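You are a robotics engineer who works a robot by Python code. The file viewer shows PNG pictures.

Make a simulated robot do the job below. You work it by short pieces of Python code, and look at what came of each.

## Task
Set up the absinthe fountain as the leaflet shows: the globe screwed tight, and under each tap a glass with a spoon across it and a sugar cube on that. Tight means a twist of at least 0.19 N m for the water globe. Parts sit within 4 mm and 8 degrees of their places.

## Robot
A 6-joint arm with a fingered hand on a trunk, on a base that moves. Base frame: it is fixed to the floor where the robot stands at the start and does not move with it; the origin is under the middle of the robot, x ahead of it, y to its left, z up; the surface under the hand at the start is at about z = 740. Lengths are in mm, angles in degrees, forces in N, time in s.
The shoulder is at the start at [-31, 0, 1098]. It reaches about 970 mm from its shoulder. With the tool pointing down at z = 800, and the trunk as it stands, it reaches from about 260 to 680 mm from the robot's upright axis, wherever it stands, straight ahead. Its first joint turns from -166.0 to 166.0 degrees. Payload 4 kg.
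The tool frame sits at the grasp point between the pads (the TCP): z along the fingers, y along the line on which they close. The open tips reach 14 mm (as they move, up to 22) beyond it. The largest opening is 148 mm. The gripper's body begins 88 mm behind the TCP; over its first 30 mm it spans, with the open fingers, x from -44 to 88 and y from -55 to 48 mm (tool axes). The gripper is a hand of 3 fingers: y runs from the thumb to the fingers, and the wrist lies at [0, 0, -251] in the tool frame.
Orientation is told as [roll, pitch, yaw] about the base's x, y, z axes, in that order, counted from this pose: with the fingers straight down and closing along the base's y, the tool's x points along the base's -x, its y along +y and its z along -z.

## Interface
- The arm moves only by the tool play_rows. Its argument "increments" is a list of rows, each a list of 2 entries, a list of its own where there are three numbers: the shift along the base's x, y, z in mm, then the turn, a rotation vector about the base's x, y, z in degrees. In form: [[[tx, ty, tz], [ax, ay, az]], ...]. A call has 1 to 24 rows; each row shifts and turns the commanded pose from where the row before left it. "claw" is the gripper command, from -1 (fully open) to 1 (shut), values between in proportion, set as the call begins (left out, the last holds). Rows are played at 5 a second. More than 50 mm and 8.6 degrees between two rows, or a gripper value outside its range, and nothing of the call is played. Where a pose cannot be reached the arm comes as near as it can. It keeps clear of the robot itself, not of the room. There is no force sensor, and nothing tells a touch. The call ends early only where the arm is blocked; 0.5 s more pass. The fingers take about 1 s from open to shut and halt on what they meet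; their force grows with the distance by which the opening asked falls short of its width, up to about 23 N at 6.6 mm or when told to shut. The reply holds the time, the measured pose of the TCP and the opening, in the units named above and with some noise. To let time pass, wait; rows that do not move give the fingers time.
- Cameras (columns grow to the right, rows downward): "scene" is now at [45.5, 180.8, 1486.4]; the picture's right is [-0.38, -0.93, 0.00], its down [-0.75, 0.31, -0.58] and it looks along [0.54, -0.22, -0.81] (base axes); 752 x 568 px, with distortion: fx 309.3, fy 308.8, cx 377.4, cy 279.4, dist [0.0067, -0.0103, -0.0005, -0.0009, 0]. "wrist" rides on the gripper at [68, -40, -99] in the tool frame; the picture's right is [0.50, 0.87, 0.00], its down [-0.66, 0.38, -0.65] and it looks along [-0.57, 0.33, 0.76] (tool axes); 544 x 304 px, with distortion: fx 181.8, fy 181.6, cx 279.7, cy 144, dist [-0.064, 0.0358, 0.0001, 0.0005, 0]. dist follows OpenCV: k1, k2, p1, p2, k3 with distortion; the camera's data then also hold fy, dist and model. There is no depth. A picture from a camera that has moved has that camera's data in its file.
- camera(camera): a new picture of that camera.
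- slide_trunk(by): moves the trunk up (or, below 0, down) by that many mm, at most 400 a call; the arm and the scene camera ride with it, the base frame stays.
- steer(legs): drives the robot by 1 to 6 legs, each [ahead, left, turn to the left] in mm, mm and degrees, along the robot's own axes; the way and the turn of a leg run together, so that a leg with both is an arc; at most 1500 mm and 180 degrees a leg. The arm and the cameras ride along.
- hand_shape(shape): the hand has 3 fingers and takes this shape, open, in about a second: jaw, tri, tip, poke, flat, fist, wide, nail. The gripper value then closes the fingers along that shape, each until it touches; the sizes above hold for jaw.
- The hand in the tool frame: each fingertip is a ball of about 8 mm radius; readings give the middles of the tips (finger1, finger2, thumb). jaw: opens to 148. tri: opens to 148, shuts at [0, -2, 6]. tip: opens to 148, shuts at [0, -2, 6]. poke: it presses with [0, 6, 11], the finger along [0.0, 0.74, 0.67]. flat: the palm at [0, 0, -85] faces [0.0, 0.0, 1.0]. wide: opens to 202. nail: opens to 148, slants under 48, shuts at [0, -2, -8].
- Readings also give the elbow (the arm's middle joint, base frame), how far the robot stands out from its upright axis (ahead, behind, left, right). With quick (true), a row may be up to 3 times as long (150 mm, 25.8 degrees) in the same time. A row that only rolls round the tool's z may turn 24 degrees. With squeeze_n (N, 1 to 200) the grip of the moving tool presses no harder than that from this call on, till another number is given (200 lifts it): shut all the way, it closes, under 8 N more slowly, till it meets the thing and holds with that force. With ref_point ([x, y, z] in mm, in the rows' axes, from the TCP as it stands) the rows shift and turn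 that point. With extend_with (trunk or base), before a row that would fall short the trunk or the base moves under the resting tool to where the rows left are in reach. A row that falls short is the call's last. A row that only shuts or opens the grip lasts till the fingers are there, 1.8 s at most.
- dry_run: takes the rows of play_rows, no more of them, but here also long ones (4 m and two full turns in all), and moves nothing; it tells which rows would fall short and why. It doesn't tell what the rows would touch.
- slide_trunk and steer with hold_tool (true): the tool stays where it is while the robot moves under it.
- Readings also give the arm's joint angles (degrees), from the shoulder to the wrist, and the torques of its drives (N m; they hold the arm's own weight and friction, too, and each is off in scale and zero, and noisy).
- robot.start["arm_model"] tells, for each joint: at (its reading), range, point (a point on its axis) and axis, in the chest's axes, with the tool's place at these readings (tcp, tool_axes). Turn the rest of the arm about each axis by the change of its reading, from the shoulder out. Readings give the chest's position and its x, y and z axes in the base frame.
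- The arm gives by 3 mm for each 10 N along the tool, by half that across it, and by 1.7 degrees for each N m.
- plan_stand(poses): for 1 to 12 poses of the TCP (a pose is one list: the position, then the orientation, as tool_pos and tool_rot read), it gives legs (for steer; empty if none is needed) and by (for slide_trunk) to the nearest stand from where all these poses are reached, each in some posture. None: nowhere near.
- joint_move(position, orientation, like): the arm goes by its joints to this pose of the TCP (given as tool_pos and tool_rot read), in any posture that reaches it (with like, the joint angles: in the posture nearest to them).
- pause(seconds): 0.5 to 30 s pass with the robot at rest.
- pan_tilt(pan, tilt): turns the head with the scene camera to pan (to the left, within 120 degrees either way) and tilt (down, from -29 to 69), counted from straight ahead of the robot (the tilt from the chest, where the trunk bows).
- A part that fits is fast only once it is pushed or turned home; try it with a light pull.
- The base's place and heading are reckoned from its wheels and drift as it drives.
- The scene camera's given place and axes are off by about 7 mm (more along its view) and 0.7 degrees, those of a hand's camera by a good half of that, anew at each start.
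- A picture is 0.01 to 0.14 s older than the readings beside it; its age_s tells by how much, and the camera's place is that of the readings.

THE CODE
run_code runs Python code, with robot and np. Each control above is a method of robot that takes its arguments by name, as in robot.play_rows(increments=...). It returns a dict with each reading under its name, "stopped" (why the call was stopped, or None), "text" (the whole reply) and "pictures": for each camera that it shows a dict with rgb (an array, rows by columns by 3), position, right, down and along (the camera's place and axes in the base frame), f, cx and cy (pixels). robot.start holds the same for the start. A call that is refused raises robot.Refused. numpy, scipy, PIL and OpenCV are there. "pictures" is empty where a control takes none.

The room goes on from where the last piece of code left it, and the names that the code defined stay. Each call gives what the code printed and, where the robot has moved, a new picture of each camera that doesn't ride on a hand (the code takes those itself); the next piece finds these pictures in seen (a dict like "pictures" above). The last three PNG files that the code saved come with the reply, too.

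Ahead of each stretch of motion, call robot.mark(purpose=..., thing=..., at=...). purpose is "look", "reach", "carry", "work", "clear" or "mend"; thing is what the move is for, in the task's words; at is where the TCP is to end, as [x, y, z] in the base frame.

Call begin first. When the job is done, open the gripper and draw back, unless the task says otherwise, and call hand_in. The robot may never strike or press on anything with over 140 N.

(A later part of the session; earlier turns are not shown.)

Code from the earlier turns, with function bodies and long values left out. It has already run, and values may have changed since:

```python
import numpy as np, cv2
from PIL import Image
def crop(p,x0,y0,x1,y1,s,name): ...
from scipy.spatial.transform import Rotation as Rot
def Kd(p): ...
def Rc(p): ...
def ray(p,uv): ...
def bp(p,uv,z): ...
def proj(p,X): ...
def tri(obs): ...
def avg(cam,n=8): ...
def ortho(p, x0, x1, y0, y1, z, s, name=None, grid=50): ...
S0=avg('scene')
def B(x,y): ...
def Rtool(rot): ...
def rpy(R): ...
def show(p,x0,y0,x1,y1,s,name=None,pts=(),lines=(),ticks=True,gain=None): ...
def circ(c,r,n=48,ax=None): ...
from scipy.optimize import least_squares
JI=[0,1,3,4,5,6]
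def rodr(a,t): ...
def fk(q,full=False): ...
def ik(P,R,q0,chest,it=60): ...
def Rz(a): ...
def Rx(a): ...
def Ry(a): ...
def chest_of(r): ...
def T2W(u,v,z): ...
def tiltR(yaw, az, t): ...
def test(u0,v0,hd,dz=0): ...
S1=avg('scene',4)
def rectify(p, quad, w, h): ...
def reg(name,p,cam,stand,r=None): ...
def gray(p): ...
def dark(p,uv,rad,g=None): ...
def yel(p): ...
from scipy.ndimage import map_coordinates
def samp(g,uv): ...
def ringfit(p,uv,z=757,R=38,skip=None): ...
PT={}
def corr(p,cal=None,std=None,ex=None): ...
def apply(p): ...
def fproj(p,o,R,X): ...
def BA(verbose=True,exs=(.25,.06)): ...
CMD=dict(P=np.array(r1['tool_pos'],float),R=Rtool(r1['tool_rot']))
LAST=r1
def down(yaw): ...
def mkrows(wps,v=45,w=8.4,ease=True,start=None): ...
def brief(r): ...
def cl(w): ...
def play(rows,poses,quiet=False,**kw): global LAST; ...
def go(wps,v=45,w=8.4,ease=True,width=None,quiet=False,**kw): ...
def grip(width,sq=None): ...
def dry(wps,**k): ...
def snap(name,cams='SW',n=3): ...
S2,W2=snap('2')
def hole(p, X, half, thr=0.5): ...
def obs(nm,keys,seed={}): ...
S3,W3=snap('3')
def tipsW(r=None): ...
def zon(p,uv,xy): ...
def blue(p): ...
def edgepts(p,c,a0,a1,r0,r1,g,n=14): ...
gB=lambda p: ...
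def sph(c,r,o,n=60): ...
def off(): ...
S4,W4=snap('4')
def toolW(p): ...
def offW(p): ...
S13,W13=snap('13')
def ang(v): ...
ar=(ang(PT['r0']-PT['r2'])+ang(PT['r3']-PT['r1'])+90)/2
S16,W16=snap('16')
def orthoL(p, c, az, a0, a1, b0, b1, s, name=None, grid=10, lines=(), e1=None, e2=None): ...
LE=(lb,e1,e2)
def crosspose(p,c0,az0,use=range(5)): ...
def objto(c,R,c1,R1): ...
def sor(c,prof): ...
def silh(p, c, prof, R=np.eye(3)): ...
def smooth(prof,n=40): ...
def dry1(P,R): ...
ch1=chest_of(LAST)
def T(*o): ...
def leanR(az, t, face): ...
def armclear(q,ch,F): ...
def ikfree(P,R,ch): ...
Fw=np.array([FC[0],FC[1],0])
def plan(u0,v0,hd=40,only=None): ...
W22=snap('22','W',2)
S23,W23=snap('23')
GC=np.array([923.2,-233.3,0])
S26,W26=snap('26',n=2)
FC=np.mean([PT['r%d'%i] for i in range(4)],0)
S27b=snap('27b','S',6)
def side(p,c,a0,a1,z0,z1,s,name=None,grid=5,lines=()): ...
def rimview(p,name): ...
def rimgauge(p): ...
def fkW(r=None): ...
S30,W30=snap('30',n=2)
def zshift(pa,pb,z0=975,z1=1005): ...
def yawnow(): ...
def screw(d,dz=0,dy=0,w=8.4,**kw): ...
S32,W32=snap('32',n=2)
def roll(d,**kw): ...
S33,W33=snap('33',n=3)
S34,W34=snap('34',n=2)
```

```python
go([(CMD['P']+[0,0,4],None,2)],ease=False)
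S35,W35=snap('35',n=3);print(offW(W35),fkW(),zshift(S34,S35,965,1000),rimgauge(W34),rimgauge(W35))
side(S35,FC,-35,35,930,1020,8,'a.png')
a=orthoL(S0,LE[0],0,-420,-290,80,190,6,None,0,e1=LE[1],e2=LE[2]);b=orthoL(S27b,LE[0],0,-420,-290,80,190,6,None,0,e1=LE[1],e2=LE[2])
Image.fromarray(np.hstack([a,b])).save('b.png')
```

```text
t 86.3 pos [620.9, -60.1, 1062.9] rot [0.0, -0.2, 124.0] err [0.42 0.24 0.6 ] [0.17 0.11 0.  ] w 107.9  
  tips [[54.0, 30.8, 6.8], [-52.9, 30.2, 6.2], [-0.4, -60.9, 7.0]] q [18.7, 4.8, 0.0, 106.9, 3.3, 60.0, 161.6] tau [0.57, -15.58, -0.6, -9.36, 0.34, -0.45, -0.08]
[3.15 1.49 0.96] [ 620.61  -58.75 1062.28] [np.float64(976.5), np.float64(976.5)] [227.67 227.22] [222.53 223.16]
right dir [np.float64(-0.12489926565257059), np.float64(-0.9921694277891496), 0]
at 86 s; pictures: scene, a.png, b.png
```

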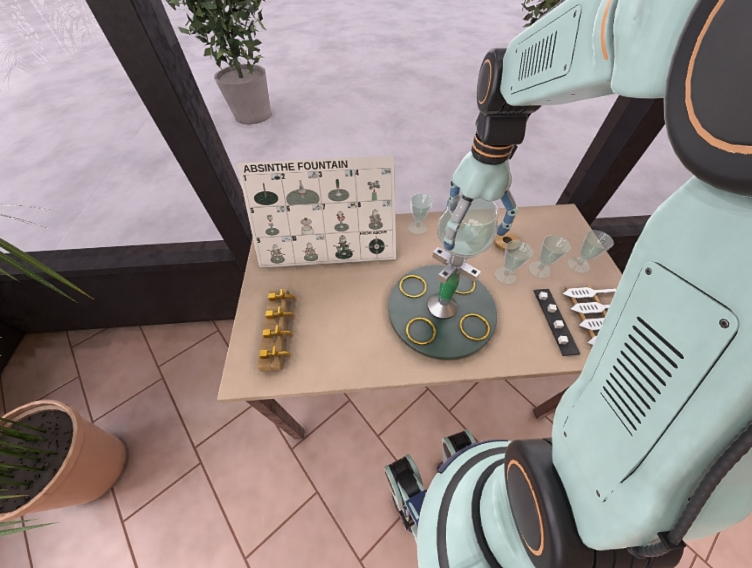

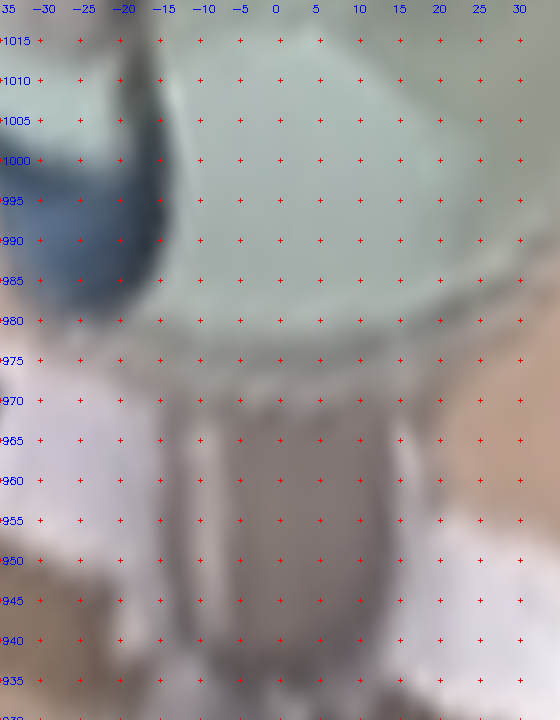

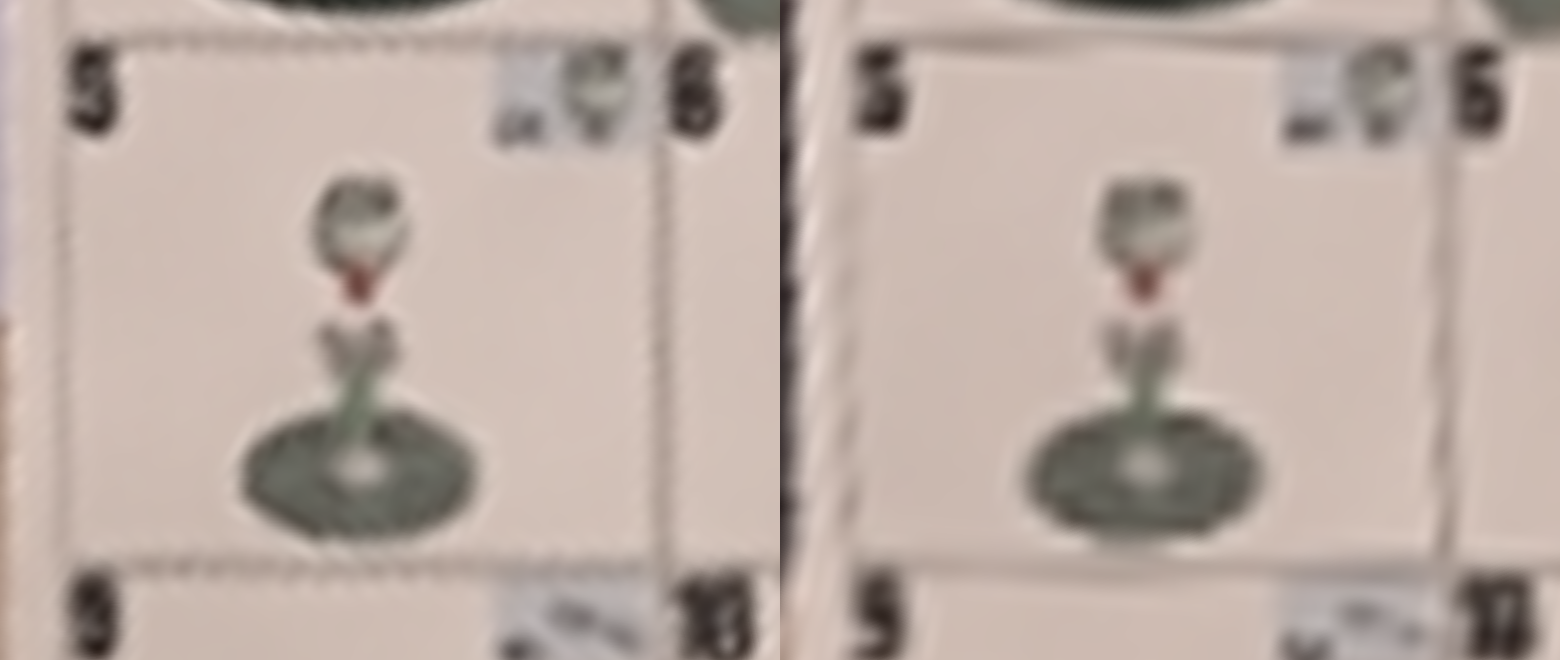

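```python
go([(CMD['P']+[0,0,-3.5],None,4)],ease=False,width=126) if False else grip(126)
roll(322)
S36,W36=snap('36',n=4)
print(zshift(S33,S36,965,1000),offW(W36),fkW())
def shift(pa,pb,box):
    x0,y0,x1,y1=box
    a=pa['rgb'].astype(np.float32);b=pb['rgb'].astype(np.float32)
    a=cv2.GaussianBlur(a,(0,0),.8);b=cv2.GaussianBlur(b,(0,0),.8)
    ys,xs=np.mgrid[y0:y1,x0:x1]
    def f(x):
        w=np.stack([map_coordinates(b[...,k],[ys+x[1],xs+x[0]],order=3) for k in range(3)],-1);return (w*x[2]-a[y0:y1,x0:x1]).ravel()
    return least_squares(f,[0,0,1],diff_step=1e-2,x_scale=[1,1,.1]).x
def shift(pa,pb,box):
    x0,y0,x1,y1=box
    a=cv2.GaussianBlur(pa['rgb'].astype(float),(0,0),.8);b=cv2.GaussianBlur(pb['rgb'].astype(float),(0,0),.8)
    ys,xs=np.mgrid[y0:y1,x0:x1];x=np.zeros(2);A=a[y0:y1,x0:x1]
    W=lambda dx,dy:np.stack([map_coordinates(b[y0-8:y1+8,x0-8:x1+8,k],[ys-y0+8+dy,xs-x0+8+dx],order=3) for k in range(3)],-1)
    for it in range(8):
        w=W(*x);J=np.stack([(W(x[0]+.1,x[1])-W(x[0]-.1,x[1])).ravel()/.2,(W(x[0],x[1]+.1)-W(x[0],x[1]-.1)).ravel()/.2,w.ravel()],1)
        x+=np.linalg.lstsq(J,(A-w).ravel(),rcond=None)[0][:2]
    return x
for n,bx in dict(ring=(404,314,438,346),crossarm=(466,264,484,280),bowlR=(474,240,490,253),bowlL=(441,232,450,246),bottom=(455,248,463,257),socket=(450,260,461,269),rim=(458,214,490,226)).items(): print(n,shift(S33,S36,bx))
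show(S33,425,195,510,290,8,'a.png');show(S36,425,195,510,290,8,'b.png')
```

```text
t 87.6 pos [622.0, -58.4, 1063.4] rot [0.1, -0.1, 124.0] err [1.52 1.94 1.1 ] [0.03 0.14 0.  ] w 125.8  
  tips [[62.1, 34.7, 5.8], [-61.2, 35.3, 5.7], [-0.3, -70.6, 6.0]] q [18.7, 4.8, 0.0, 106.5, 3.2, 60.3, 161.7] tau [0.83, -12.37, -0.45, -6.61, -0.04, 0.02, -0.07]
t 90.9 pos [619.7, -58.7, 1065.0] rot [-0.2, -0.1, 85.9] err [-0.78  1.64  2.7 ] [ 0.09 -0.21 -0.1 ] w 126.0  
  tips [[62.1, 34.7, 5.8], [-61.2, 35.3, 5.7], [-0.3, -70.6, 6.0]] q [18.8, 4.5, 0.0, 107.0, 3.4, 60.0, -160.5] tau [0.89, -12.71, -0.12, -6.75, -0.08, -0.11, -0.01]
[np.float64(976.7), np.float64(975.6)] [2.79 1.69 2.8 ] [ 620.06  -59.12 1064.09]
ring [ 0.03 -0.01]
crossarm [-0.01 -0.04]
bowlR [-1.    1.42]
bowlL [0.18 0.48]
bottom [-0.03  0.37]
socket [ 0.1  -0.05]
rim [0.07 0.39]
at 91 s; pictures: scene, a.png, b.png
```

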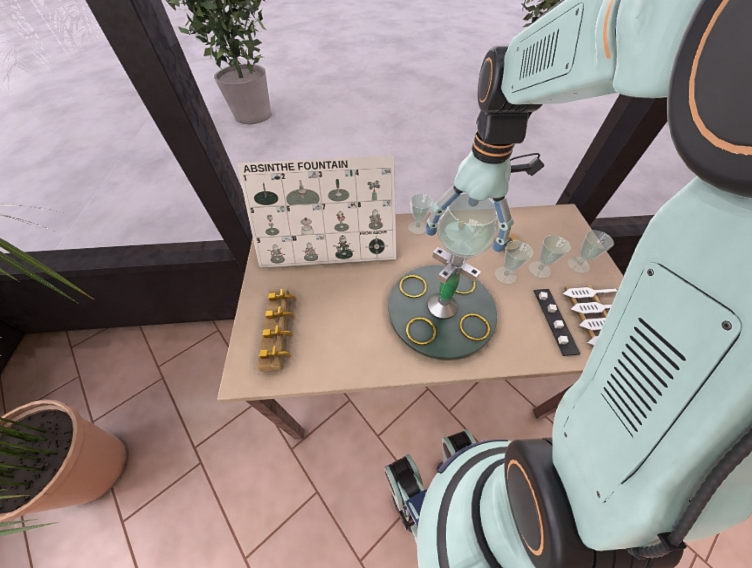

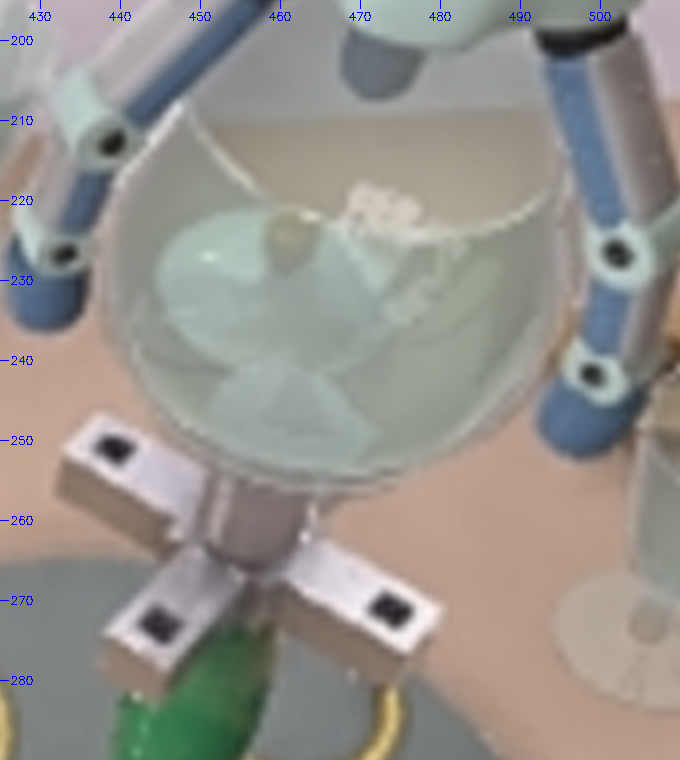

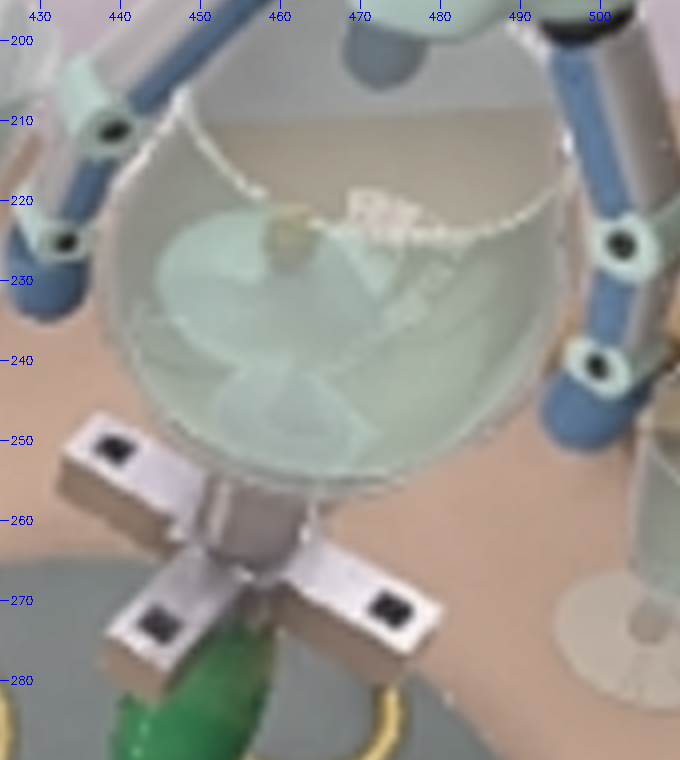

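```python
grip(0,4.5)
for i in range(8):
    r=screw(-40,-.15)
    if r['joint torques'][6]>.1: break
S37,W37=snap('37',n=2);print(offW(W37),fkW(),zshift(S36,S37,965,1000),shift(S36,S37,(404,314,438,346)),shift(S36,S37,(458,314,490,342)))
show(W37,110,0,460,290,3,'b.png',pts=[PT['r%d'%i] for i in range(4)])
```

```text
t 92.7 pos [619.2, -58.8, 1064.6] rot [-0.1, -0.1, 85.7] err [-1.28  1.54  2.3 ] [ 0.09 -0.11 -0.3 ] w 107.2  
  tips [[53.2, 29.7, 6.4], [-53.0, 29.8, 5.5], [-0.2, -61.4, 5.8]] q [18.8, 4.5, 0.0, 107.1, 3.4, 59.9, -160.2] tau [1.1, -12.65, -0.38, -7.51, -0.09, -0.63, -0.09]
t 94.1 pos [619.7, -58.4, 1064.5] rot [0.0, -0.1, 45.8] err [-0.78  1.94  2.35] [ 0.07 -0.07 -0.2 ] w 106.1  
  tips [[53.2, 29.7, 6.4], [-53.0, 29.8, 5.5], [-0.2, -61.4, 5.8]] q [18.6, 4.6, 0.0, 106.9, 3.1, 60.1, -120.1] tau [1.16, -12.1, -0.07, -7.99, -0.12, -0.3, -0.07]
t 95.4 pos [621.4, -59.6, 1064.2] rot [-0.1, 0.1, 5.8] err [0.92 0.74 2.2 ] [-0.11  0.09 -0.2 ] w 106.3  
  tips [[53.2, 29.7, 6.4], [-53.0, 29.8, 5.5], [-0.2, -61.4, 5.8]] q [18.7, 4.9, 0.0, 106.5, 3.2, 60.4, -80.2] tau [1.32, -13.13, 0.02, -7.34, -0.1, -0.42, -0.01]
t 96.7 pos [621.4, -59.8, 1064.0] rot [0.0, -0.2, -34.2] err [0.92 0.54 2.15] [-0.11 -0.17 -0.2 ] w 106.3  
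  tips [[53.2, 29.7, 6.4], [-53.0, 29.8, 5.5], [-0.2, -61.4, 5.8]] q [18.7, 4.7, 0.0, 106.8, 3.1, 60.1, -40.0] tau [1.02, -12.42, -0.45, -6.76, 0.02, 0.04, 0.01]
t 98.5 pos [620.9, -60.1, 1064.7] rot [-0.1, 0.1, -74.0] err [0.42 0.24 3.  ] [0.07 0.12 0.  ] w 106.4  
  tips [[52.2, 29.7, 5.1], [-53.4, 30.4, 5.6], [-0.2, -61.4, 5.8]] q [18.9, 4.7, 0.0, 106.7, 3.4, 60.3, -0.6] tau [0.74, -13.97, -0.36, -7.62, 0.22, -0.04, -0.13]
t 100.1 pos [620.5, -59.6, 1064.8] rot [-0.1, 0.0, -114.4] err [0.02 0.74 3.25] [ 0.04  0.09 -0.4 ] w 106.3  
  tips [[52.2, 29.7, 5.1], [-53.7, 31.0, 6.0], [-0.2, -61.4, 5.8]] q [18.8, 4.7, 0.0, 106.7, 3.4, 60.4, 39.9] tau [-0.61, -13.7, -0.29, -8.14, 0.46, 0.06, -0.01]
t 101.4 pos [620.9, -60.3, 1064.8] rot [-0.1, -0.2, -154.3] err [0.42 0.04 3.4 ] [ 0.    0.22 -0.3 ] w 106.4  
  tips [[52.2, 29.7, 5.1], [-53.7, 31.0, 6.0], [-0.2, -61.4, 5.8]] q [18.8, 4.8, 0.0, 106.6, 3.3, 60.5, 79.7] tau [-0.06, -13.51, -0.07, -7.97, 0.12, -0.09, -0.01]
t 102.8 pos [620.5, -60.3, 1064.9] rot [-0.2, -0.1, 165.6] err [0.02 0.04 3.65] [ 0.22  0.05 -0.4 ] w 106.4  
  tips [[52.2, 29.7, 5.1], [-53.7, 31.0, 6.0], [-0.2, -61.4, 5.8]] q [18.9, 4.7, 0.0, 106.8, 3.6, 60.3, 119.7] tau [-0.35, -13.59, -0.37, -8.23, 0.56, -0.04, 0.02]
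t 104.3 pos [621.8, -59.9, 1065.1] rot [-0.1, 0.2, 126.0] err [1.32 0.44 4.  ] [-0.1 -0.2  0. ] w 106.1  
  tips [[53.3, 29.7, 4.6], [-53.0, 30.7, 5.8], [0.0, -61.1, 6.2]] q [18.7, 4.6, 0.0, 106.8, 3.2, 60.2, 159.8] tau [0.39, -13.85, -0.43, -8.62, 0.56, -0.55, -0.01]
[2.24 1.03 3.02] [ 620.4   -59.12 1064.46] [np.float64(975.6), np.float64(975.5)] [-0.11 -0.02] [-0.09 -0.03]
at 104 s; pictures: scene, b.png
```

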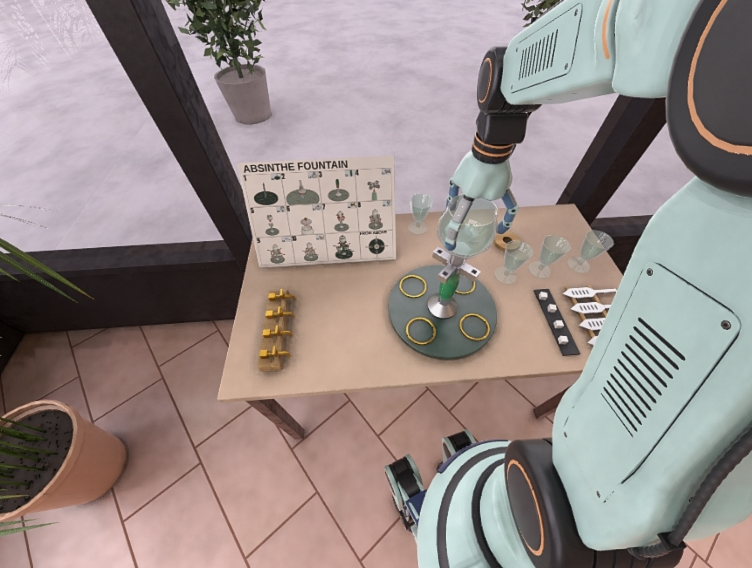

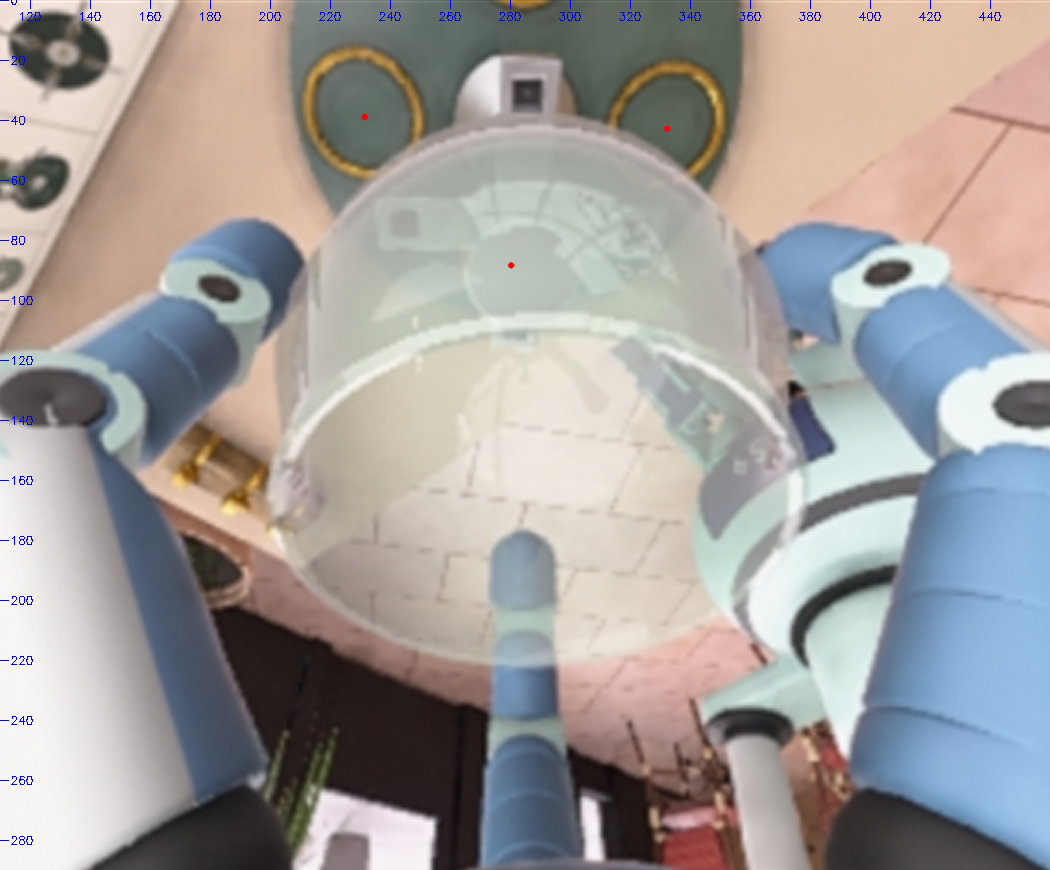

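```python
grip(126)
roll(320)
S38,W38=snap('38',n=4)
print(zshift(S36,S38,965,1000),offW(W38),fkW())
for n,bx in dict(ring=(404,314,438,346),crossarm=(466,264,484,280),bowlL=(441,232,450,246),bottom=(455,248,463,257),rim=(458,214,490,226)).items(): print(n,shift(S36,S38,bx))
show(S38,425,195,510,290,8,'a.png')
side(S38,FC,-35,35,930,1020,8,'b.png')
```

```text
t 106.1 pos [621.8, -59.1, 1064.4] rot [0.1, 0.0, 125.6] err [1.32 1.24 3.3 ] [-0.06  0.08 -0.4 ] w 125.3  
  tips [[62.4, 35.9, 5.9], [-61.5, 36.2, 6.2], [0.0, -71.2, 5.9]] q [18.7, 4.7, 0.0, 106.8, 3.3, 60.1, 159.9] tau [0.81, -12.3, -0.04, -6.3, 0.02, -0.01, -0.11]
t 109.5 pos [621.7, -59.5, 1064.8] rot [-0.2, 0.1, 86.1] err [1.22 0.84 3.7 ] [-0.11 -0.19  0.1 ] w 125.3  
  tips [[62.4, 35.9, 5.9], [-61.5, 36.2, 6.2], [0.0, -71.2, 5.9]] q [18.7, 4.6, 0.0, 106.9, 3.2, 59.9, -160.5] tau [0.85, -12.65, -0.61, -6.58, 0.0, -0.07, 0.05]
[np.float64(975.6), np.float64(974.0)] [2.36 0.9  2.7 ] [ 621.13  -58.73 1063.94]
ring [-0.    0.02]
crossarm [0.01 0.01]
bowlL [0.12 0.29]
bottom [-0.36  0.29]
rim [-0.15  0.43]
right dir [np.float64(-0.1254698353792114), np.float64(-0.9920974349376745), 0]
at 110 s; pictures: scene, a.png, b.png
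```

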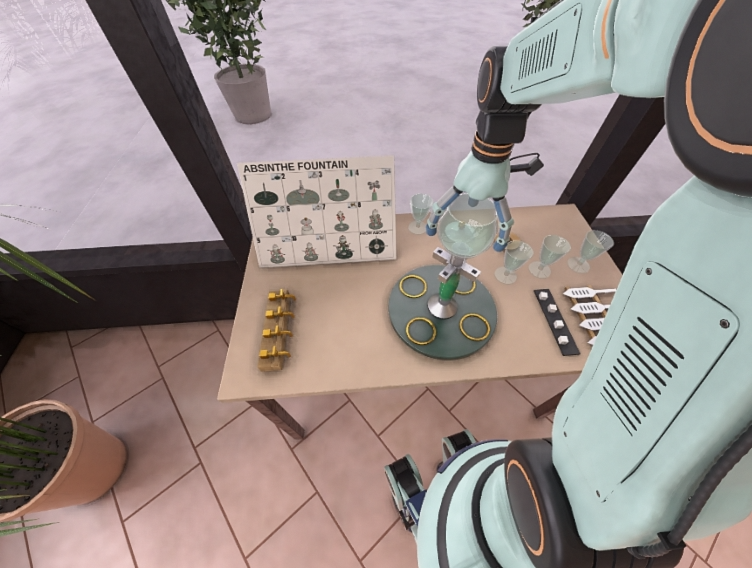

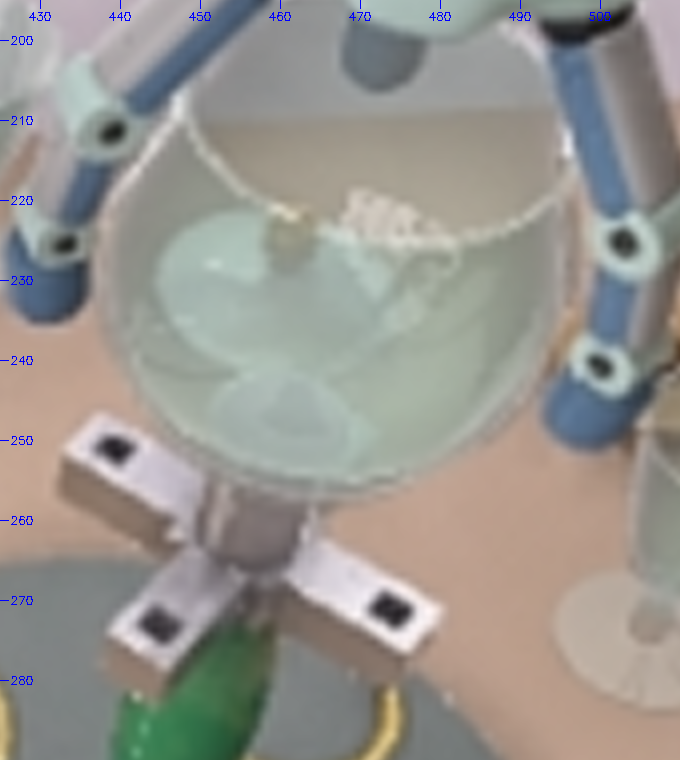

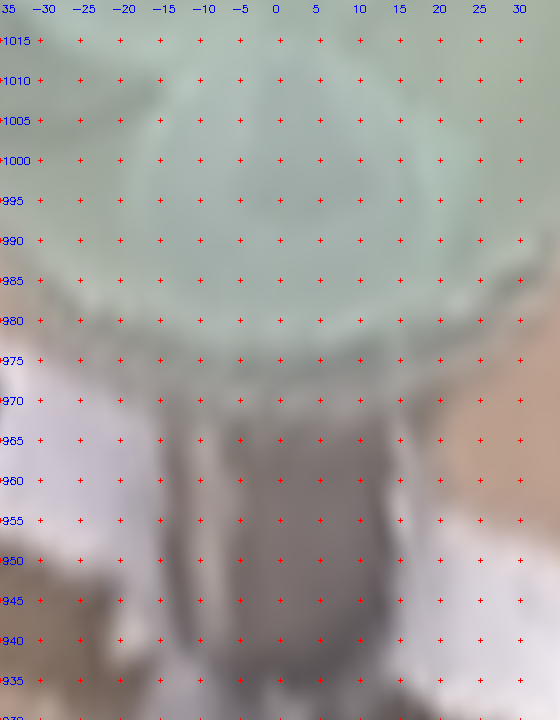

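```python
_mk=mkrows
def mkrows(wps,v=45,w=8.4,ease=True,start=None):
    rows,poses=_mk(wps,v,w,ease,start)
    P,R=(CMD['P'],CMD['R']) if start is None else start
    out=[];ps=[]
    for P1,R1 in poses:
        d=np.round(P1-P,1);a=np.round(np.degrees(Rot.from_matrix(R1@R.T).as_rotvec()),1)
        P=P+d;R=Rot.from_rotvec(np.radians(a)).as_matrix()@R;out.append([d.tolist(),a.tolist()]);ps.append((P,R))
    return out,ps
CMD['P']=CMD['P']+[.9,.7,3.0]
go([(CMD['P']+[0,0,-4],None,4)],ease=False,width=0,squeeze_n=4.5)
grip(0,4.5)
for i in range(8):
    r=screw(-40,-.2)
    if r['joint torques'][6]>.1: break
S39,W39=snap('39',n=2);print(offW(W39),fkW(),zshift(S38,S39,965,1000),shift(S38,S39,(404,314,438,346)),shift(S38,S39,(458,314,490,342)))
show(W39,110,0,460,290,3,'b.png',pts=[PT['r%d'%i] for i in range(4)])
```

```text
t 110.2 pos [620.8, -59.2, 1059.3] rot [-0.2, 0.0, 85.8] err [-0.58  0.44 -0.8 ] [-0.01 -0.2  -0.2 ] w 116.8  
  tips [[55.9, 32.0, 6.0], [-56.0, 31.4, 5.8], [0.1, -64.6, 6.2]] q [18.6, 4.8, 0.0, 107.3, 3.2, 59.3, -160.1] tau [1.21, -13.28, -0.6, -6.88, 0.07, 0.04, -0.08]
t 111.0 pos [620.7, -59.1, 1059.4] rot [-0.2, -0.1, 85.8] err [-0.68  0.54 -0.7 ] [ 0.09 -0.21 -0.2 ] w 107.3  
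  tips [[55.3, 31.0, 5.9], [-51.8, 30.2, 6.0], [0.2, -60.6, 6.8]] q [18.6, 4.8, 0.0, 107.3, 3.3, 59.3, -160.1] tau [0.98, -13.08, -0.47, -6.59, -0.18, -0.11, 0.02]
t 112.5 pos [621.2, -59.6, 1059.4] rot [0.0, -0.1, 45.7] err [-0.18  0.04 -0.5 ] [ 0.07 -0.07 -0.3 ] w 107.3  
  tips [[55.3, 31.0, 5.9], [-51.8, 30.2, 6.0], [0.2, -60.6, 6.8]] q [18.7, 5.0, 0.0, 107.1, 3.3, 59.6, -120.1] tau [1.14, -13.23, -0.32, -6.4, 0.07, 0.08, 0.05]
t 113.9 pos [622.2, -60.0, 1059.6] rot [0.0, -0.1, 5.9] err [ 0.82 -0.36 -0.1 ] [ 0.01 -0.1  -0.1 ] w 107.1  
  tips [[54.9, 29.9, 5.4], [-51.8, 29.5, 5.7], [0.2, -60.6, 6.8]] q [18.8, 4.9, 0.0, 107.2, 3.4, 59.4, -80.5] tau [1.28, -11.71, -0.45, -6.75, 0.17, 0.18, -0.01]
t 115.3 pos [622.3, -59.8, 1059.8] rot [0.2, -0.1, -33.5] err [ 0.92 -0.16  0.3 ] [ 0.11 -0.19  0.5 ] w 105.7  
  tips [[54.3, 30.1, 5.7], [-51.3, 31.3, 6.1], [0.3, -62.0, 6.1]] q [18.8, 4.8, 0.0, 107.4, 3.2, 59.2, -40.9] tau [0.93, -12.79, -0.57, -5.73, 0.39, 0.72, 0.39]
[-0.43 -1.55  0.22] [ 621.5   -59.82 1059.46] [np.float64(974.0), np.float64(973.9)] [0.01 0.03] [-0.03  0.02]
at 115 s; pictures: scene, b.png
```

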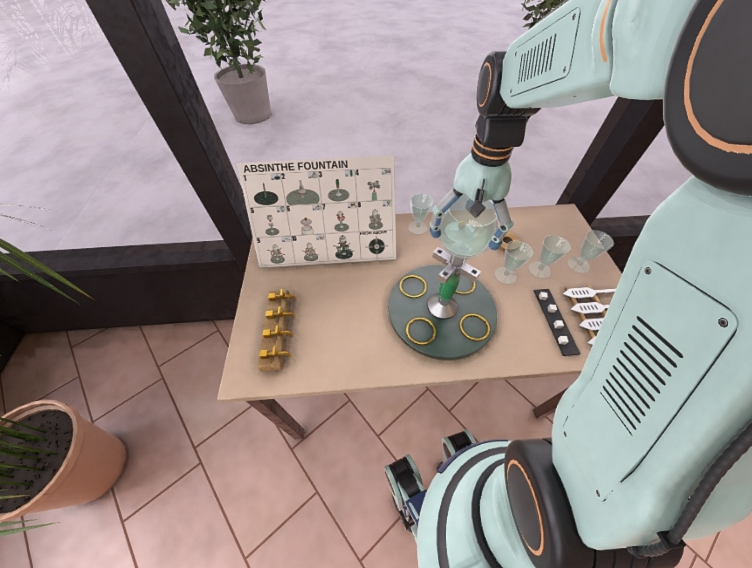

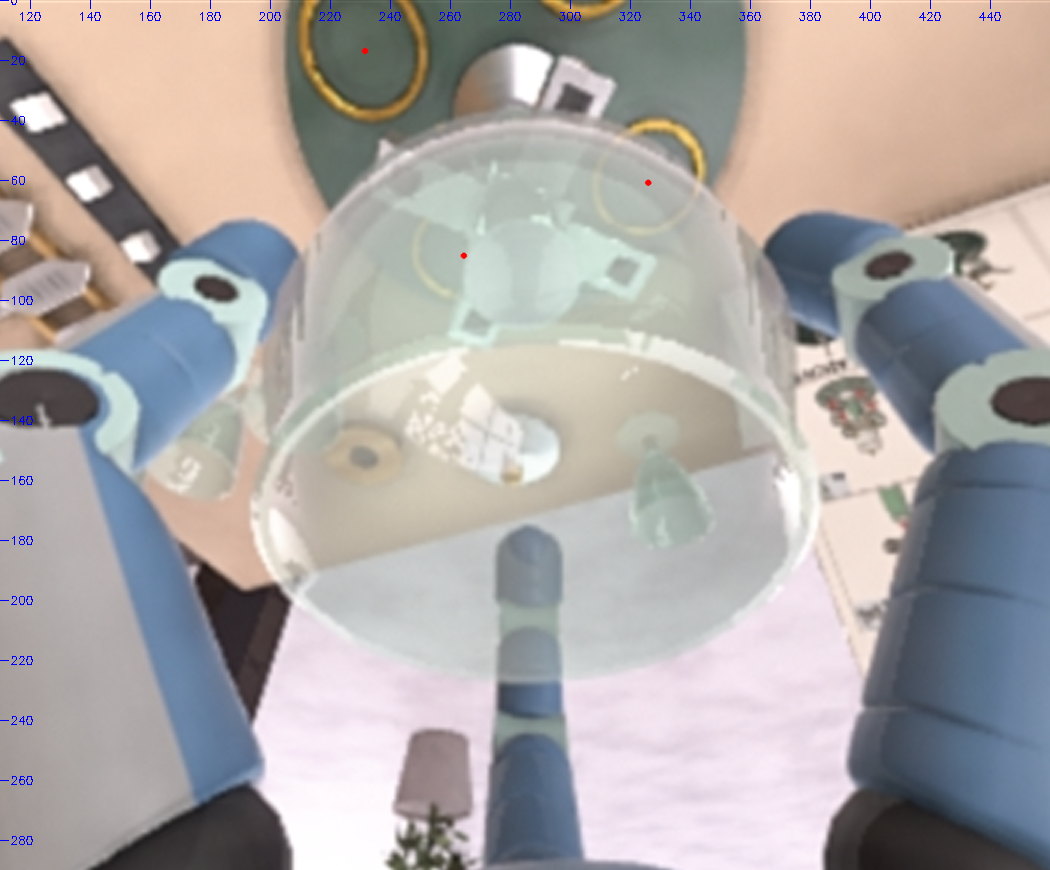

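```python
r=screw(-10,0,w=5)
S40=snap('40','S',2);print(shift(S38,S40,(404,314,438,346)),shift(S38,S40,(458,314,490,342)),shift(S38,S40,(466,264,484,280)))
# lid geometry from earlier close pictures
show(W23,345,5,440,100,9,'a.png')
show(W26,355,15,460,115,8,'b.png')
show(W3,325,225,380,270,14,'c.png')
```

```text
t 116.0 pos [620.9, -60.7, 1059.4] rot [0.0, -0.1, -43.4] err [-0.48 -1.06 -0.1 ] [-0.07 -0.07  0.6 ] w 106.4  
  tips [[54.3, 30.1, 5.7], [-52.1, 29.0, 5.5], [0.3, -62.0, 6.1]] q [18.7, 5.0, 0.0, 107.2, 3.1, 59.5, -31.0] tau [-0.87, -12.9, -0.63, -5.43, 1.0, 0.63, 0.33]
[-0.22 -0.02] [-0.26  0.01] [-0.27  0.07]
at 116 s; pictures: scene, a.png, b.png, c.png
```

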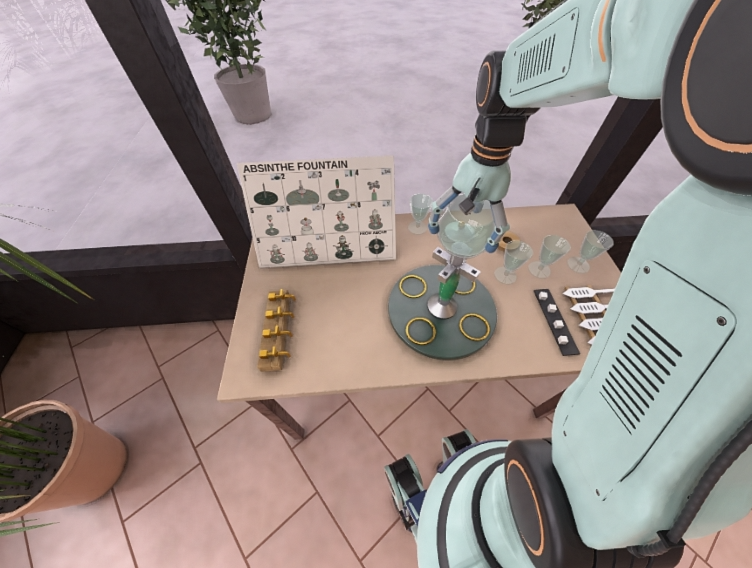

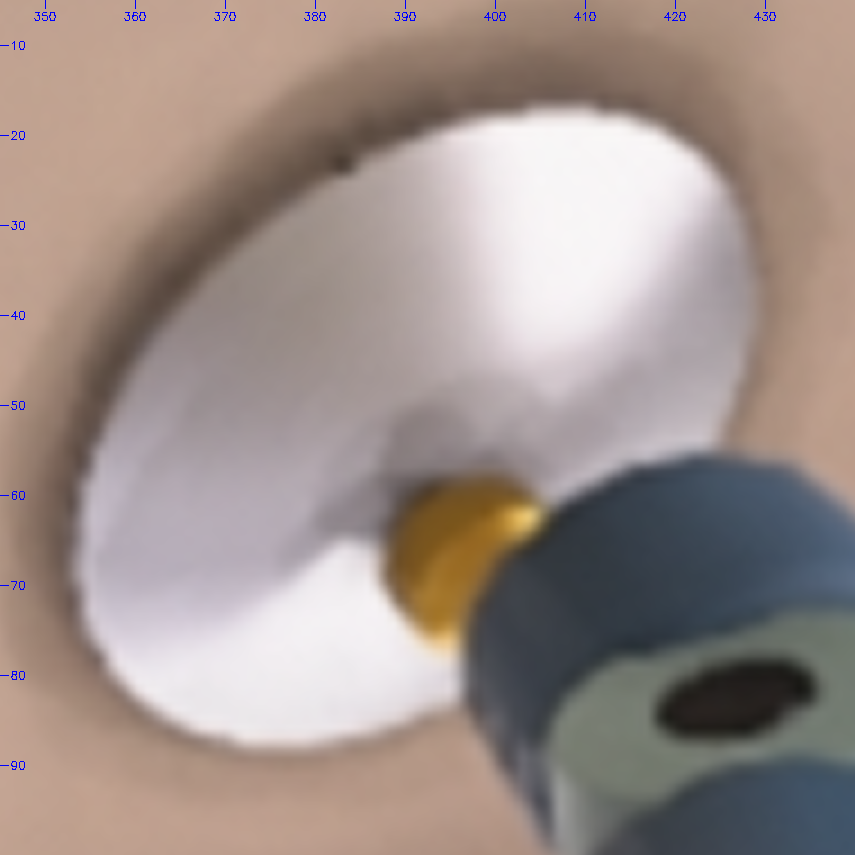

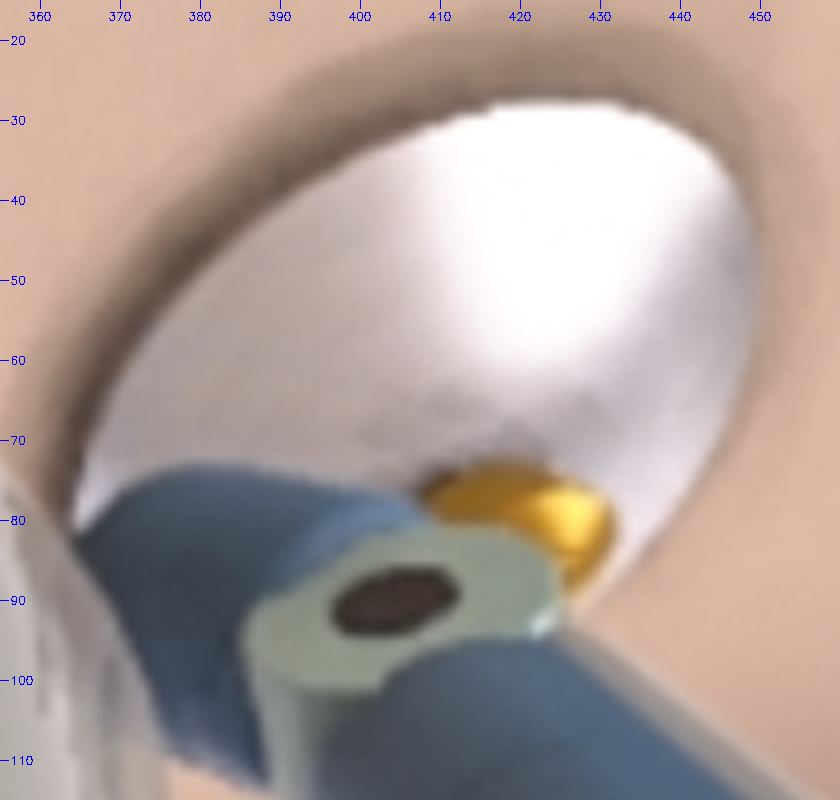

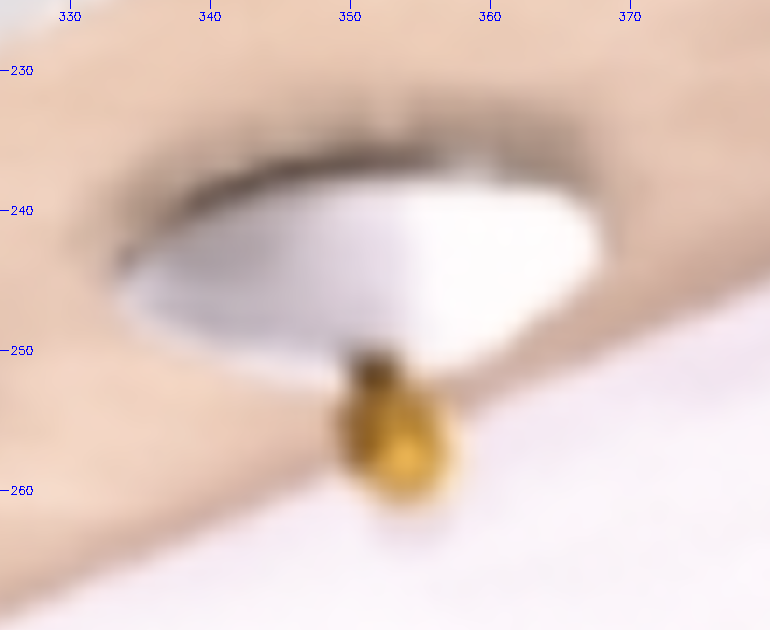

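```python
def circfit(obsl,c0,r0):
    def f(x): return np.concatenate([np.hypot(*(bp(p,E,x[2])[:,:2]-x[:2]).T)-x[3] for p,E in obsl])
    s=least_squares(f,[*c0,r0]);return s.x,np.std(s.fun)
E23=[(353.3,67),(356,79),(364,85.7),(376,88),(390,85.7),(426,51),(429.3,39),(427,27),(419,19.7),(407,16.8),(395,19),(380,26.5),(365,40),(357,53)]
E26=[(364,80),(368,64),(378,48),(392,36.5),(408,29.7),(424,27.3),(438,30),(447,38),(450,51),(447,66),(438,82)]
E3=[(333,245.3),(340,239.8),(352,237.3),(364,238.2),(368,242.5)]
ES=[(444.3,230.5),(448,237.5),(456,242),(466,242.3),(473,238),(474.7,232),(469,224.5),(452,221.7),(446,225.3)]
print(circfit([(W23,E23),(W26,E26),(W3,E3),(S1,ES)],[930,-84,748],46))
print(tri([(W3,(353.2,256.5)),(S1,(461.5,224.6)),(W23,(397.5,67.7)),(W22,(263.3,191.6)),(W2,(199.7,210.7))]))
for yaw in(-30,):
  for az,t in [(-110,30),(-125,28),(-140,25),(-100,35),(-120,35),(180,20)]:
    out=[]
    for P in([931,-84,785],[915,-100,850]):
        q,e=ikfree(P,tiltR(yaw,az,t),ch1);out+=[np.round(q[JI]),round(e,1),round(armclear(q,ch1,Fw))]
    print(az,t,out)
```

```text
(array([928.34, -78.78, 751.35,  50.17]), np.float64(1.478527899639626))
(array([926.86, -81.25, 783.49]), [array([-0.2, -0.3]), array([ 0.2, -0.1]), array([-0.3, -1. ]), array([0.2, 0.3]), array([0.2, 0.3])])
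-110 30 [array([ 36.,  68.,  47.,  42.,  54., -83.]), np.float64(0.0), 37, array([ 37.,  58.,  57.,  42.,  55., -85.]), np.float64(0.0), 85]
-125 28 [array([ 34.,  63.,  58.,  42.,  42., -87.]), np.float64(0.0), 43, array([ 36.,  53.,  66.,  42.,  44., -87.]), np.float64(0.0), 83]
-140 25 [array([ 31.,  60.,  63.,  35.,  33., -81.]), np.float64(0.0), 36, array([ 33.,  51.,  71.,  35.,  35., -82.]), np.float64(0.0), 71]
-100 35 [array([ 37.,  76.,  34.,  45.,  66., -81.]), np.float64(0.0), 31, array([ 39.,  64.,  48.,  45.,  65., -84.]), np.float64(0.0), 76]
-120 35 [array([ 36.,  64.,  59.,  54.,  44., -98.]), np.float64(0.0), 50, array([ 38.,  55.,  67.,  54.,  46., -98.]), np.float64(0.0), 91]
180 20 [array([ 25.,  59.,  62.,  -0.,  31., -49.]), np.float64(0.0), 7, array([ 27.,  50.,  70.,   1.,  33., -51.]), np.float64(0.0), 45]
at 116 s; pictures: none, as the robot has not moved
```

```python
def toolray(p,uv):
    tp_,R_=toolW(p);return (p['position']-tp_)@R_,ray(p,uv)[0]@R_
def thumbpt(p,uv,offx):
    o,v=toolray(p,uv);X=o+v*(offx-o[0])/v[0];return np.array([-X[1],X[2]])
def f1pt(p,uv,offx):
    o,v=toolray(p,uv);e=np.array([.866,.5,0]);n=np.array([.5,-.866,0]);X=o+v*(offx-o@n)/(v@n);return np.array([X@e,X[2]])
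for p,a,b,c,d in [(W4,(188.5,136),(246,121.7),(389,139),(339,112)),(W3,(158,132.3),(222.3,113),(410.7,135.8),(355.5,107)),(W16,(125,132.3),(180,95),(455.5,134.3),(408.5,89)),(W2,(138.5,132.3),(150,81.3),(448.5,134.5),(428,82.5))]:
    print(np.hypot(*p['tips'][2][:2]),'thumb',thumbpt(p,a,11),thumbpt(p,b,10),np.hypot(*p['tips'][0][:2]),'f1',f1pt(p,c,11),f1pt(p,d,10))
side(S13,toolW(W13)[0],-110,110,1040,1420,2.6,'a.png',20)
```

```text
19.61249601657066 thumb [ 50.94 -44.99] [ 30.68 -19.39] 20.35313243704762 f1 [ 49.56 -45.89] [ 37.37 -15.1 ]
37.40334209666297 thumb [ 59.9  -48.23] [ 42.99 -20.54] 32.704892600343456 f1 [ 56.  -47.7] [ 45.55 -16.72]
63.80007836985782 thumb [ 67.4  -52.88] [ 63.22 -21.03] 63.10887417788405 f1 [ 66.01 -52.89] [ 68.63 -20.05]
81.70495700996361 thumb [ 64.2  -51.52] [ 75.84 -21.01] 82.21848940475616 f1 [ 65.37 -53.21] [ 76.58 -22.49]
right dir [np.float64(-0.1270170936548933), np.float64(-0.9919005282383229), 0]
at 116 s; pictures: a.png
```

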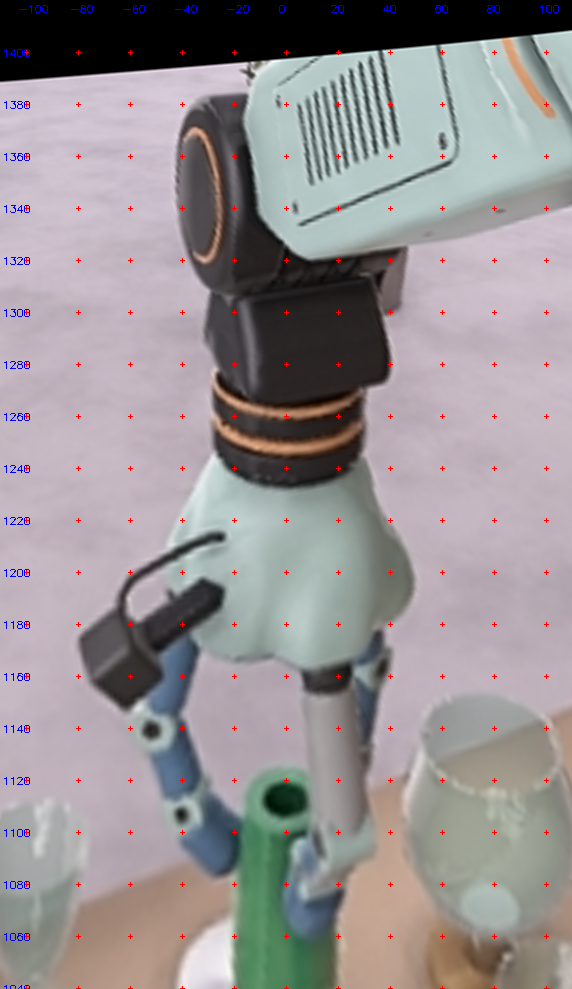

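```python
FD=np.array([[.866,.5,0],[-.866,.5,0],[0,-1,0]])
def handpts(rt):
    rt=np.broadcast_to(rt,3);pts=[];rad=[];lab=[]
    for i in range(3):
        r=rt[i];k=(np.interp(r,[8,20,35,63,82],[43,50,58,66,65]),np.interp(r,[8,20,35,63,82],[-42,-45,-48,-52,-52]));d=(np.interp(r,[8,20,35,63,82],[24,34,44,66,77]),np.interp(r,[8,20,35,63,82],[-15,-17,-19,-21,-22]))
        ch=[(35,-98,12),(*k,12),(*d,10.5),(r,5.5,8.3)]
        for a,b,nm in zip(ch[:-1],ch[1:],('prox','mid','dist')):
            for t in np.linspace(0,1,7):
                x=np.array(a)*(1-t)+np.array(b)*t;pts.append(FD[i]*x[0]+[0,0,x[1]]);rad.append(x[2]);lab.append('f%d%s'%(i+1,'tip' if nm=='dist' and t>.6 else nm))
    for z,R_,r_ in [(-89,44,4),(-89,30,4),(-89,15,4),(-89,0,4),(-100,38,10),(-115,38,10),(-130,36,10),(-150,20,15),(-180,22,15),(-210,25,18),(-250,25,25)]:
        for a in np.radians(np.arange(0,360,15 if R_ else 360)): pts.append([R_*np.cos(a),R_*np.sin(a),z]);rad.append(r_);lab.append('palm' if z>-140 else 'wrist')
    for t in np.linspace(0,1,5): pts.append(np.array([72,-42,-104])*t+np.array([35,-20,-115])*(1-t));rad.append(19 if t==1 else 9);lab.append('cam')
    return np.array(pts),np.array(rad),np.array(lab)
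def sd_sor(X,c,prof):
    pr=np.array(prof,float);poly=np.vstack([[pr[0,0],0],pr,[pr[-1,0],0]])
    q=np.stack([X[:,2]-c[2],np.hypot(X[:,0]-c[0],X[:,1]-c[1])],1)
    a=poly[:-1];b=poly[1:];ab=b-a;t=np.clip(((q[:,None]-a)*ab).sum(2)/np.maximum((ab*ab).sum(1),1e-9),0,1)
    d=np.linalg.norm(q[:,None]-a-t[...,None]*ab,axis=2).min(1)
    ins=(q[:,0]>pr[0,0])&(q[:,0]<pr[-1,0])&(q[:,1]<np.interp(q[:,0],pr[:,0],pr[:,1]))
    return np.where(ins,-d,d)
def sd_box(X,c,R,h):
    q=np.abs((X-c)@R)-h;return np.linalg.norm(np.maximum(q,0),axis=1)+np.minimum(q.max(1),0)
def sd_cap(X,a,b,r):
    a=np.array(a,float);ab=np.array(b)-a;t=np.clip((X-a)@ab/(ab@ab),0,1);return np.linalg.norm(X-a-t[:,None]*ab,axis=1)-r
Fw=np.array([FC[0],FC[1],0])
GLP=[(951,14),(990,14),(992,19),(1006,35),(1026,50),(1054,56.5),(1081,51),(1104,46)]
GLS=[(0,30),(3,30),(8,6),(28,6),(40,16),(70,27),(113,36)]
OBST=dict(table=lambda X:X[:,2]-740,
 base=lambda X:sd_sor(X,Fw,[(740,148),(764,148)]),stem=lambda X:sd_sor(X,Fw,[(758,40),(793,17),(815,17),(870,22),(932,17)]),
 globe=lambda X:sd_sor(X,Fw,GLP),
 cross=lambda X:np.minimum(sd_box(X,Fw+[0,0,941.5],Rz(ar),[56.5,10,10]),sd_box(X,Fw+[0,0,941.5],Rz(ar),[10,56.5,10])),
 leaflet=lambda X:sd_box(X,LE[0]-LE[1]*208+LE[2]*150,np.c_[LE[1],LE[2],np.cross(LE[1],LE[2])],[210,152,4]),
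 holder=lambda X:sd_sor(X,GC,[(740,40),(753,40)]))
GL=dict(A=np.array([925,52,740.]),B=np.array([791,-234,740.]),C=np.array([838,-334,740.]),D=np.array([888,-452,740.]))
for k in GL: OBST['glass'+k]=(lambda k:lambda X:sd_sor(X,GL[k],GLS))(k)
def clearance(P,R,rt,skip=(),extra=None):
    pts,rad,lab=handpts(rt)
    if extra is not None: pts=np.vstack([pts,extra[0]]);rad=np.r_[rad,extra[1]];lab=np.r_[lab,['held']*len(extra[1])]
    X=np.array(P)+pts@R.T;out={}
    for n,f in OBST.items():
        if n in skip: continue
        d=f(X)-rad;i=np.argmin(d);out[n]=(d[i],lab[i])
    return out
def check(wps,rt,skip=(),extra=None,lim=25,start=None,q0=None,**k):
    rows,poses=mkrows(wps,v=12,w=3,ease=False,start=start);best={};q=np.array(LAST['joint angles'] if q0 is None else q0,float);ch=chest_of(LAST);qs=[];ac=1e9;em=0
    for i,(P,R) in enumerate(poses):
        for n,(d,l) in clearance(P,R,rt,skip,extra).items():
            if n not in best or d<best[n][0]: best[n]=(d,l,np.round(P))
        q,e=ik(P,R,q,ch);qs.append(q[JI]);em=max(em,e);ac=min(ac,armclear(q,ch,Fw))
    qs=np.array(qs)
    print('rows',len(mkrows(wps,start=start,**k)[0]),'ikerr %.1f armclear %.0f'%(em,ac),'qmin',np.round(qs.min(0)),'qmax',np.round(qs.max(0)),'maxstep',np.abs(np.diff(qs,axis=0)).max().round(1) if len(qs)>1 else 0)
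    print('  ',{n:(round(float(d),1),str(l),P.tolist()) for n,(d,l,P) in best.items() if d<lim})
    return q
KN=np.array([927,-81,783.5]);Rl=tiltR(25,-125,27)
tg=KN-Rl@[0,0,5.5]
P=CMD['P'].copy()
w1=[(P+[0,0,68],None,35)]
w2=[([700,-110,1150],tiltR(-20,-125,8)),([840,-125,1030],tiltR(10,-125,22)),(tg-Rl[:,2]*55,Rl)]
check(w1,70);check(w1+w2,40,skip=['globe']);check(w2+[(tg,Rl)],70,start=(w1[0][0],CMD['R']))
```

```text
rows 2 ikerr 0.0 armclear 156 qmin [ 19.   2. 100.   3.  65. -30.] qmax [ 19.   3. 104.   3.  70. -30.] maxstep 5.4
   {'globe': (11.4, 'f3tip', [621.0, -60.0, 1093.0])}
rows 15 ikerr 0.0 armclear 79 qmin [  19.    2.   67.    3.   43. -143.] qmax [ 38.  54. 104.  41.  71. -30.] maxstep 5.3
   {}
rows 14 ikerr 0.0 armclear 46 qmin [  21.    2.   60.    4.   41. -142.] qmax [ 38.  61.  99.  41.  71. -35.] maxstep 4.6
   {'table': (19.3, 'f1tip', [926.0, -83.0, 788.0]), 'globe': (11.9, 'f1tip', [732.0, -113.0, 1123.0]), 'glassB': (19.4, 'cam', [919.0, -92.0, 810.0])}
at 116 s; pictures: none, as the robot has not moved
```

```python
robot.mark(purpose='clear',thing='water globe',at=list(w1[0][0]))
grip(128,10)
robot.mark(purpose='reach',thing='lid',at=list(tg))
go(w1+[([690,-105,1155],tiltR(-20,-125,8))]+w2[1:])
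S41,W41=snap('41')
L=[circ([KN[0],KN[1],751],48.5),sph(KN,11,W41['position'])]
show(W41,110,0,460,250,3.6,'a.png',lines=L)
show(S41,420,185,530,290,8,'b.png',lines=silh(S41,Fw,smooth(GLP[2:]))+sor(Fw,[(1104,46)]))
```

```text
t 117.2 pos [619.5, -60.3, 1058.7] rot [-0.2, -0.2, -44.2] err [-1.88 -0.66 -0.8 ] [-0.28 -0.   -0.2 ] w 127.5  
  tips [[62.3, 35.6, 6.9], [-63.5, 35.9, 6.0], [0.9, -72.0, 5.5]] q [18.6, 4.9, 0.0, 107.3, 3.1, 59.4, -30.1] tau [0.81, -12.47, -0.41, -6.46, -0.03, 0.11, -0.07]
t 120.6 pos [912.2, -105.1, 835.3] rot [14.1, -22.9, 22.4] err [ 0.92 -1.56 -2.1 ] [-0.25  0.2   0.24] w 127.4  
  tips [[62.9, 35.4, 6.2], [-62.3, 36.1, 6.6], [0.9, -72.0, 5.5]] q [35.5, 54.4, 0.0, 66.4, 40.9, 42.8, -142.3] tau [2.66, -24.48, -0.46, -6.42, 0.29, -0.05, -0.11]
at 121 s; pictures: scene, a.png, b.png
```

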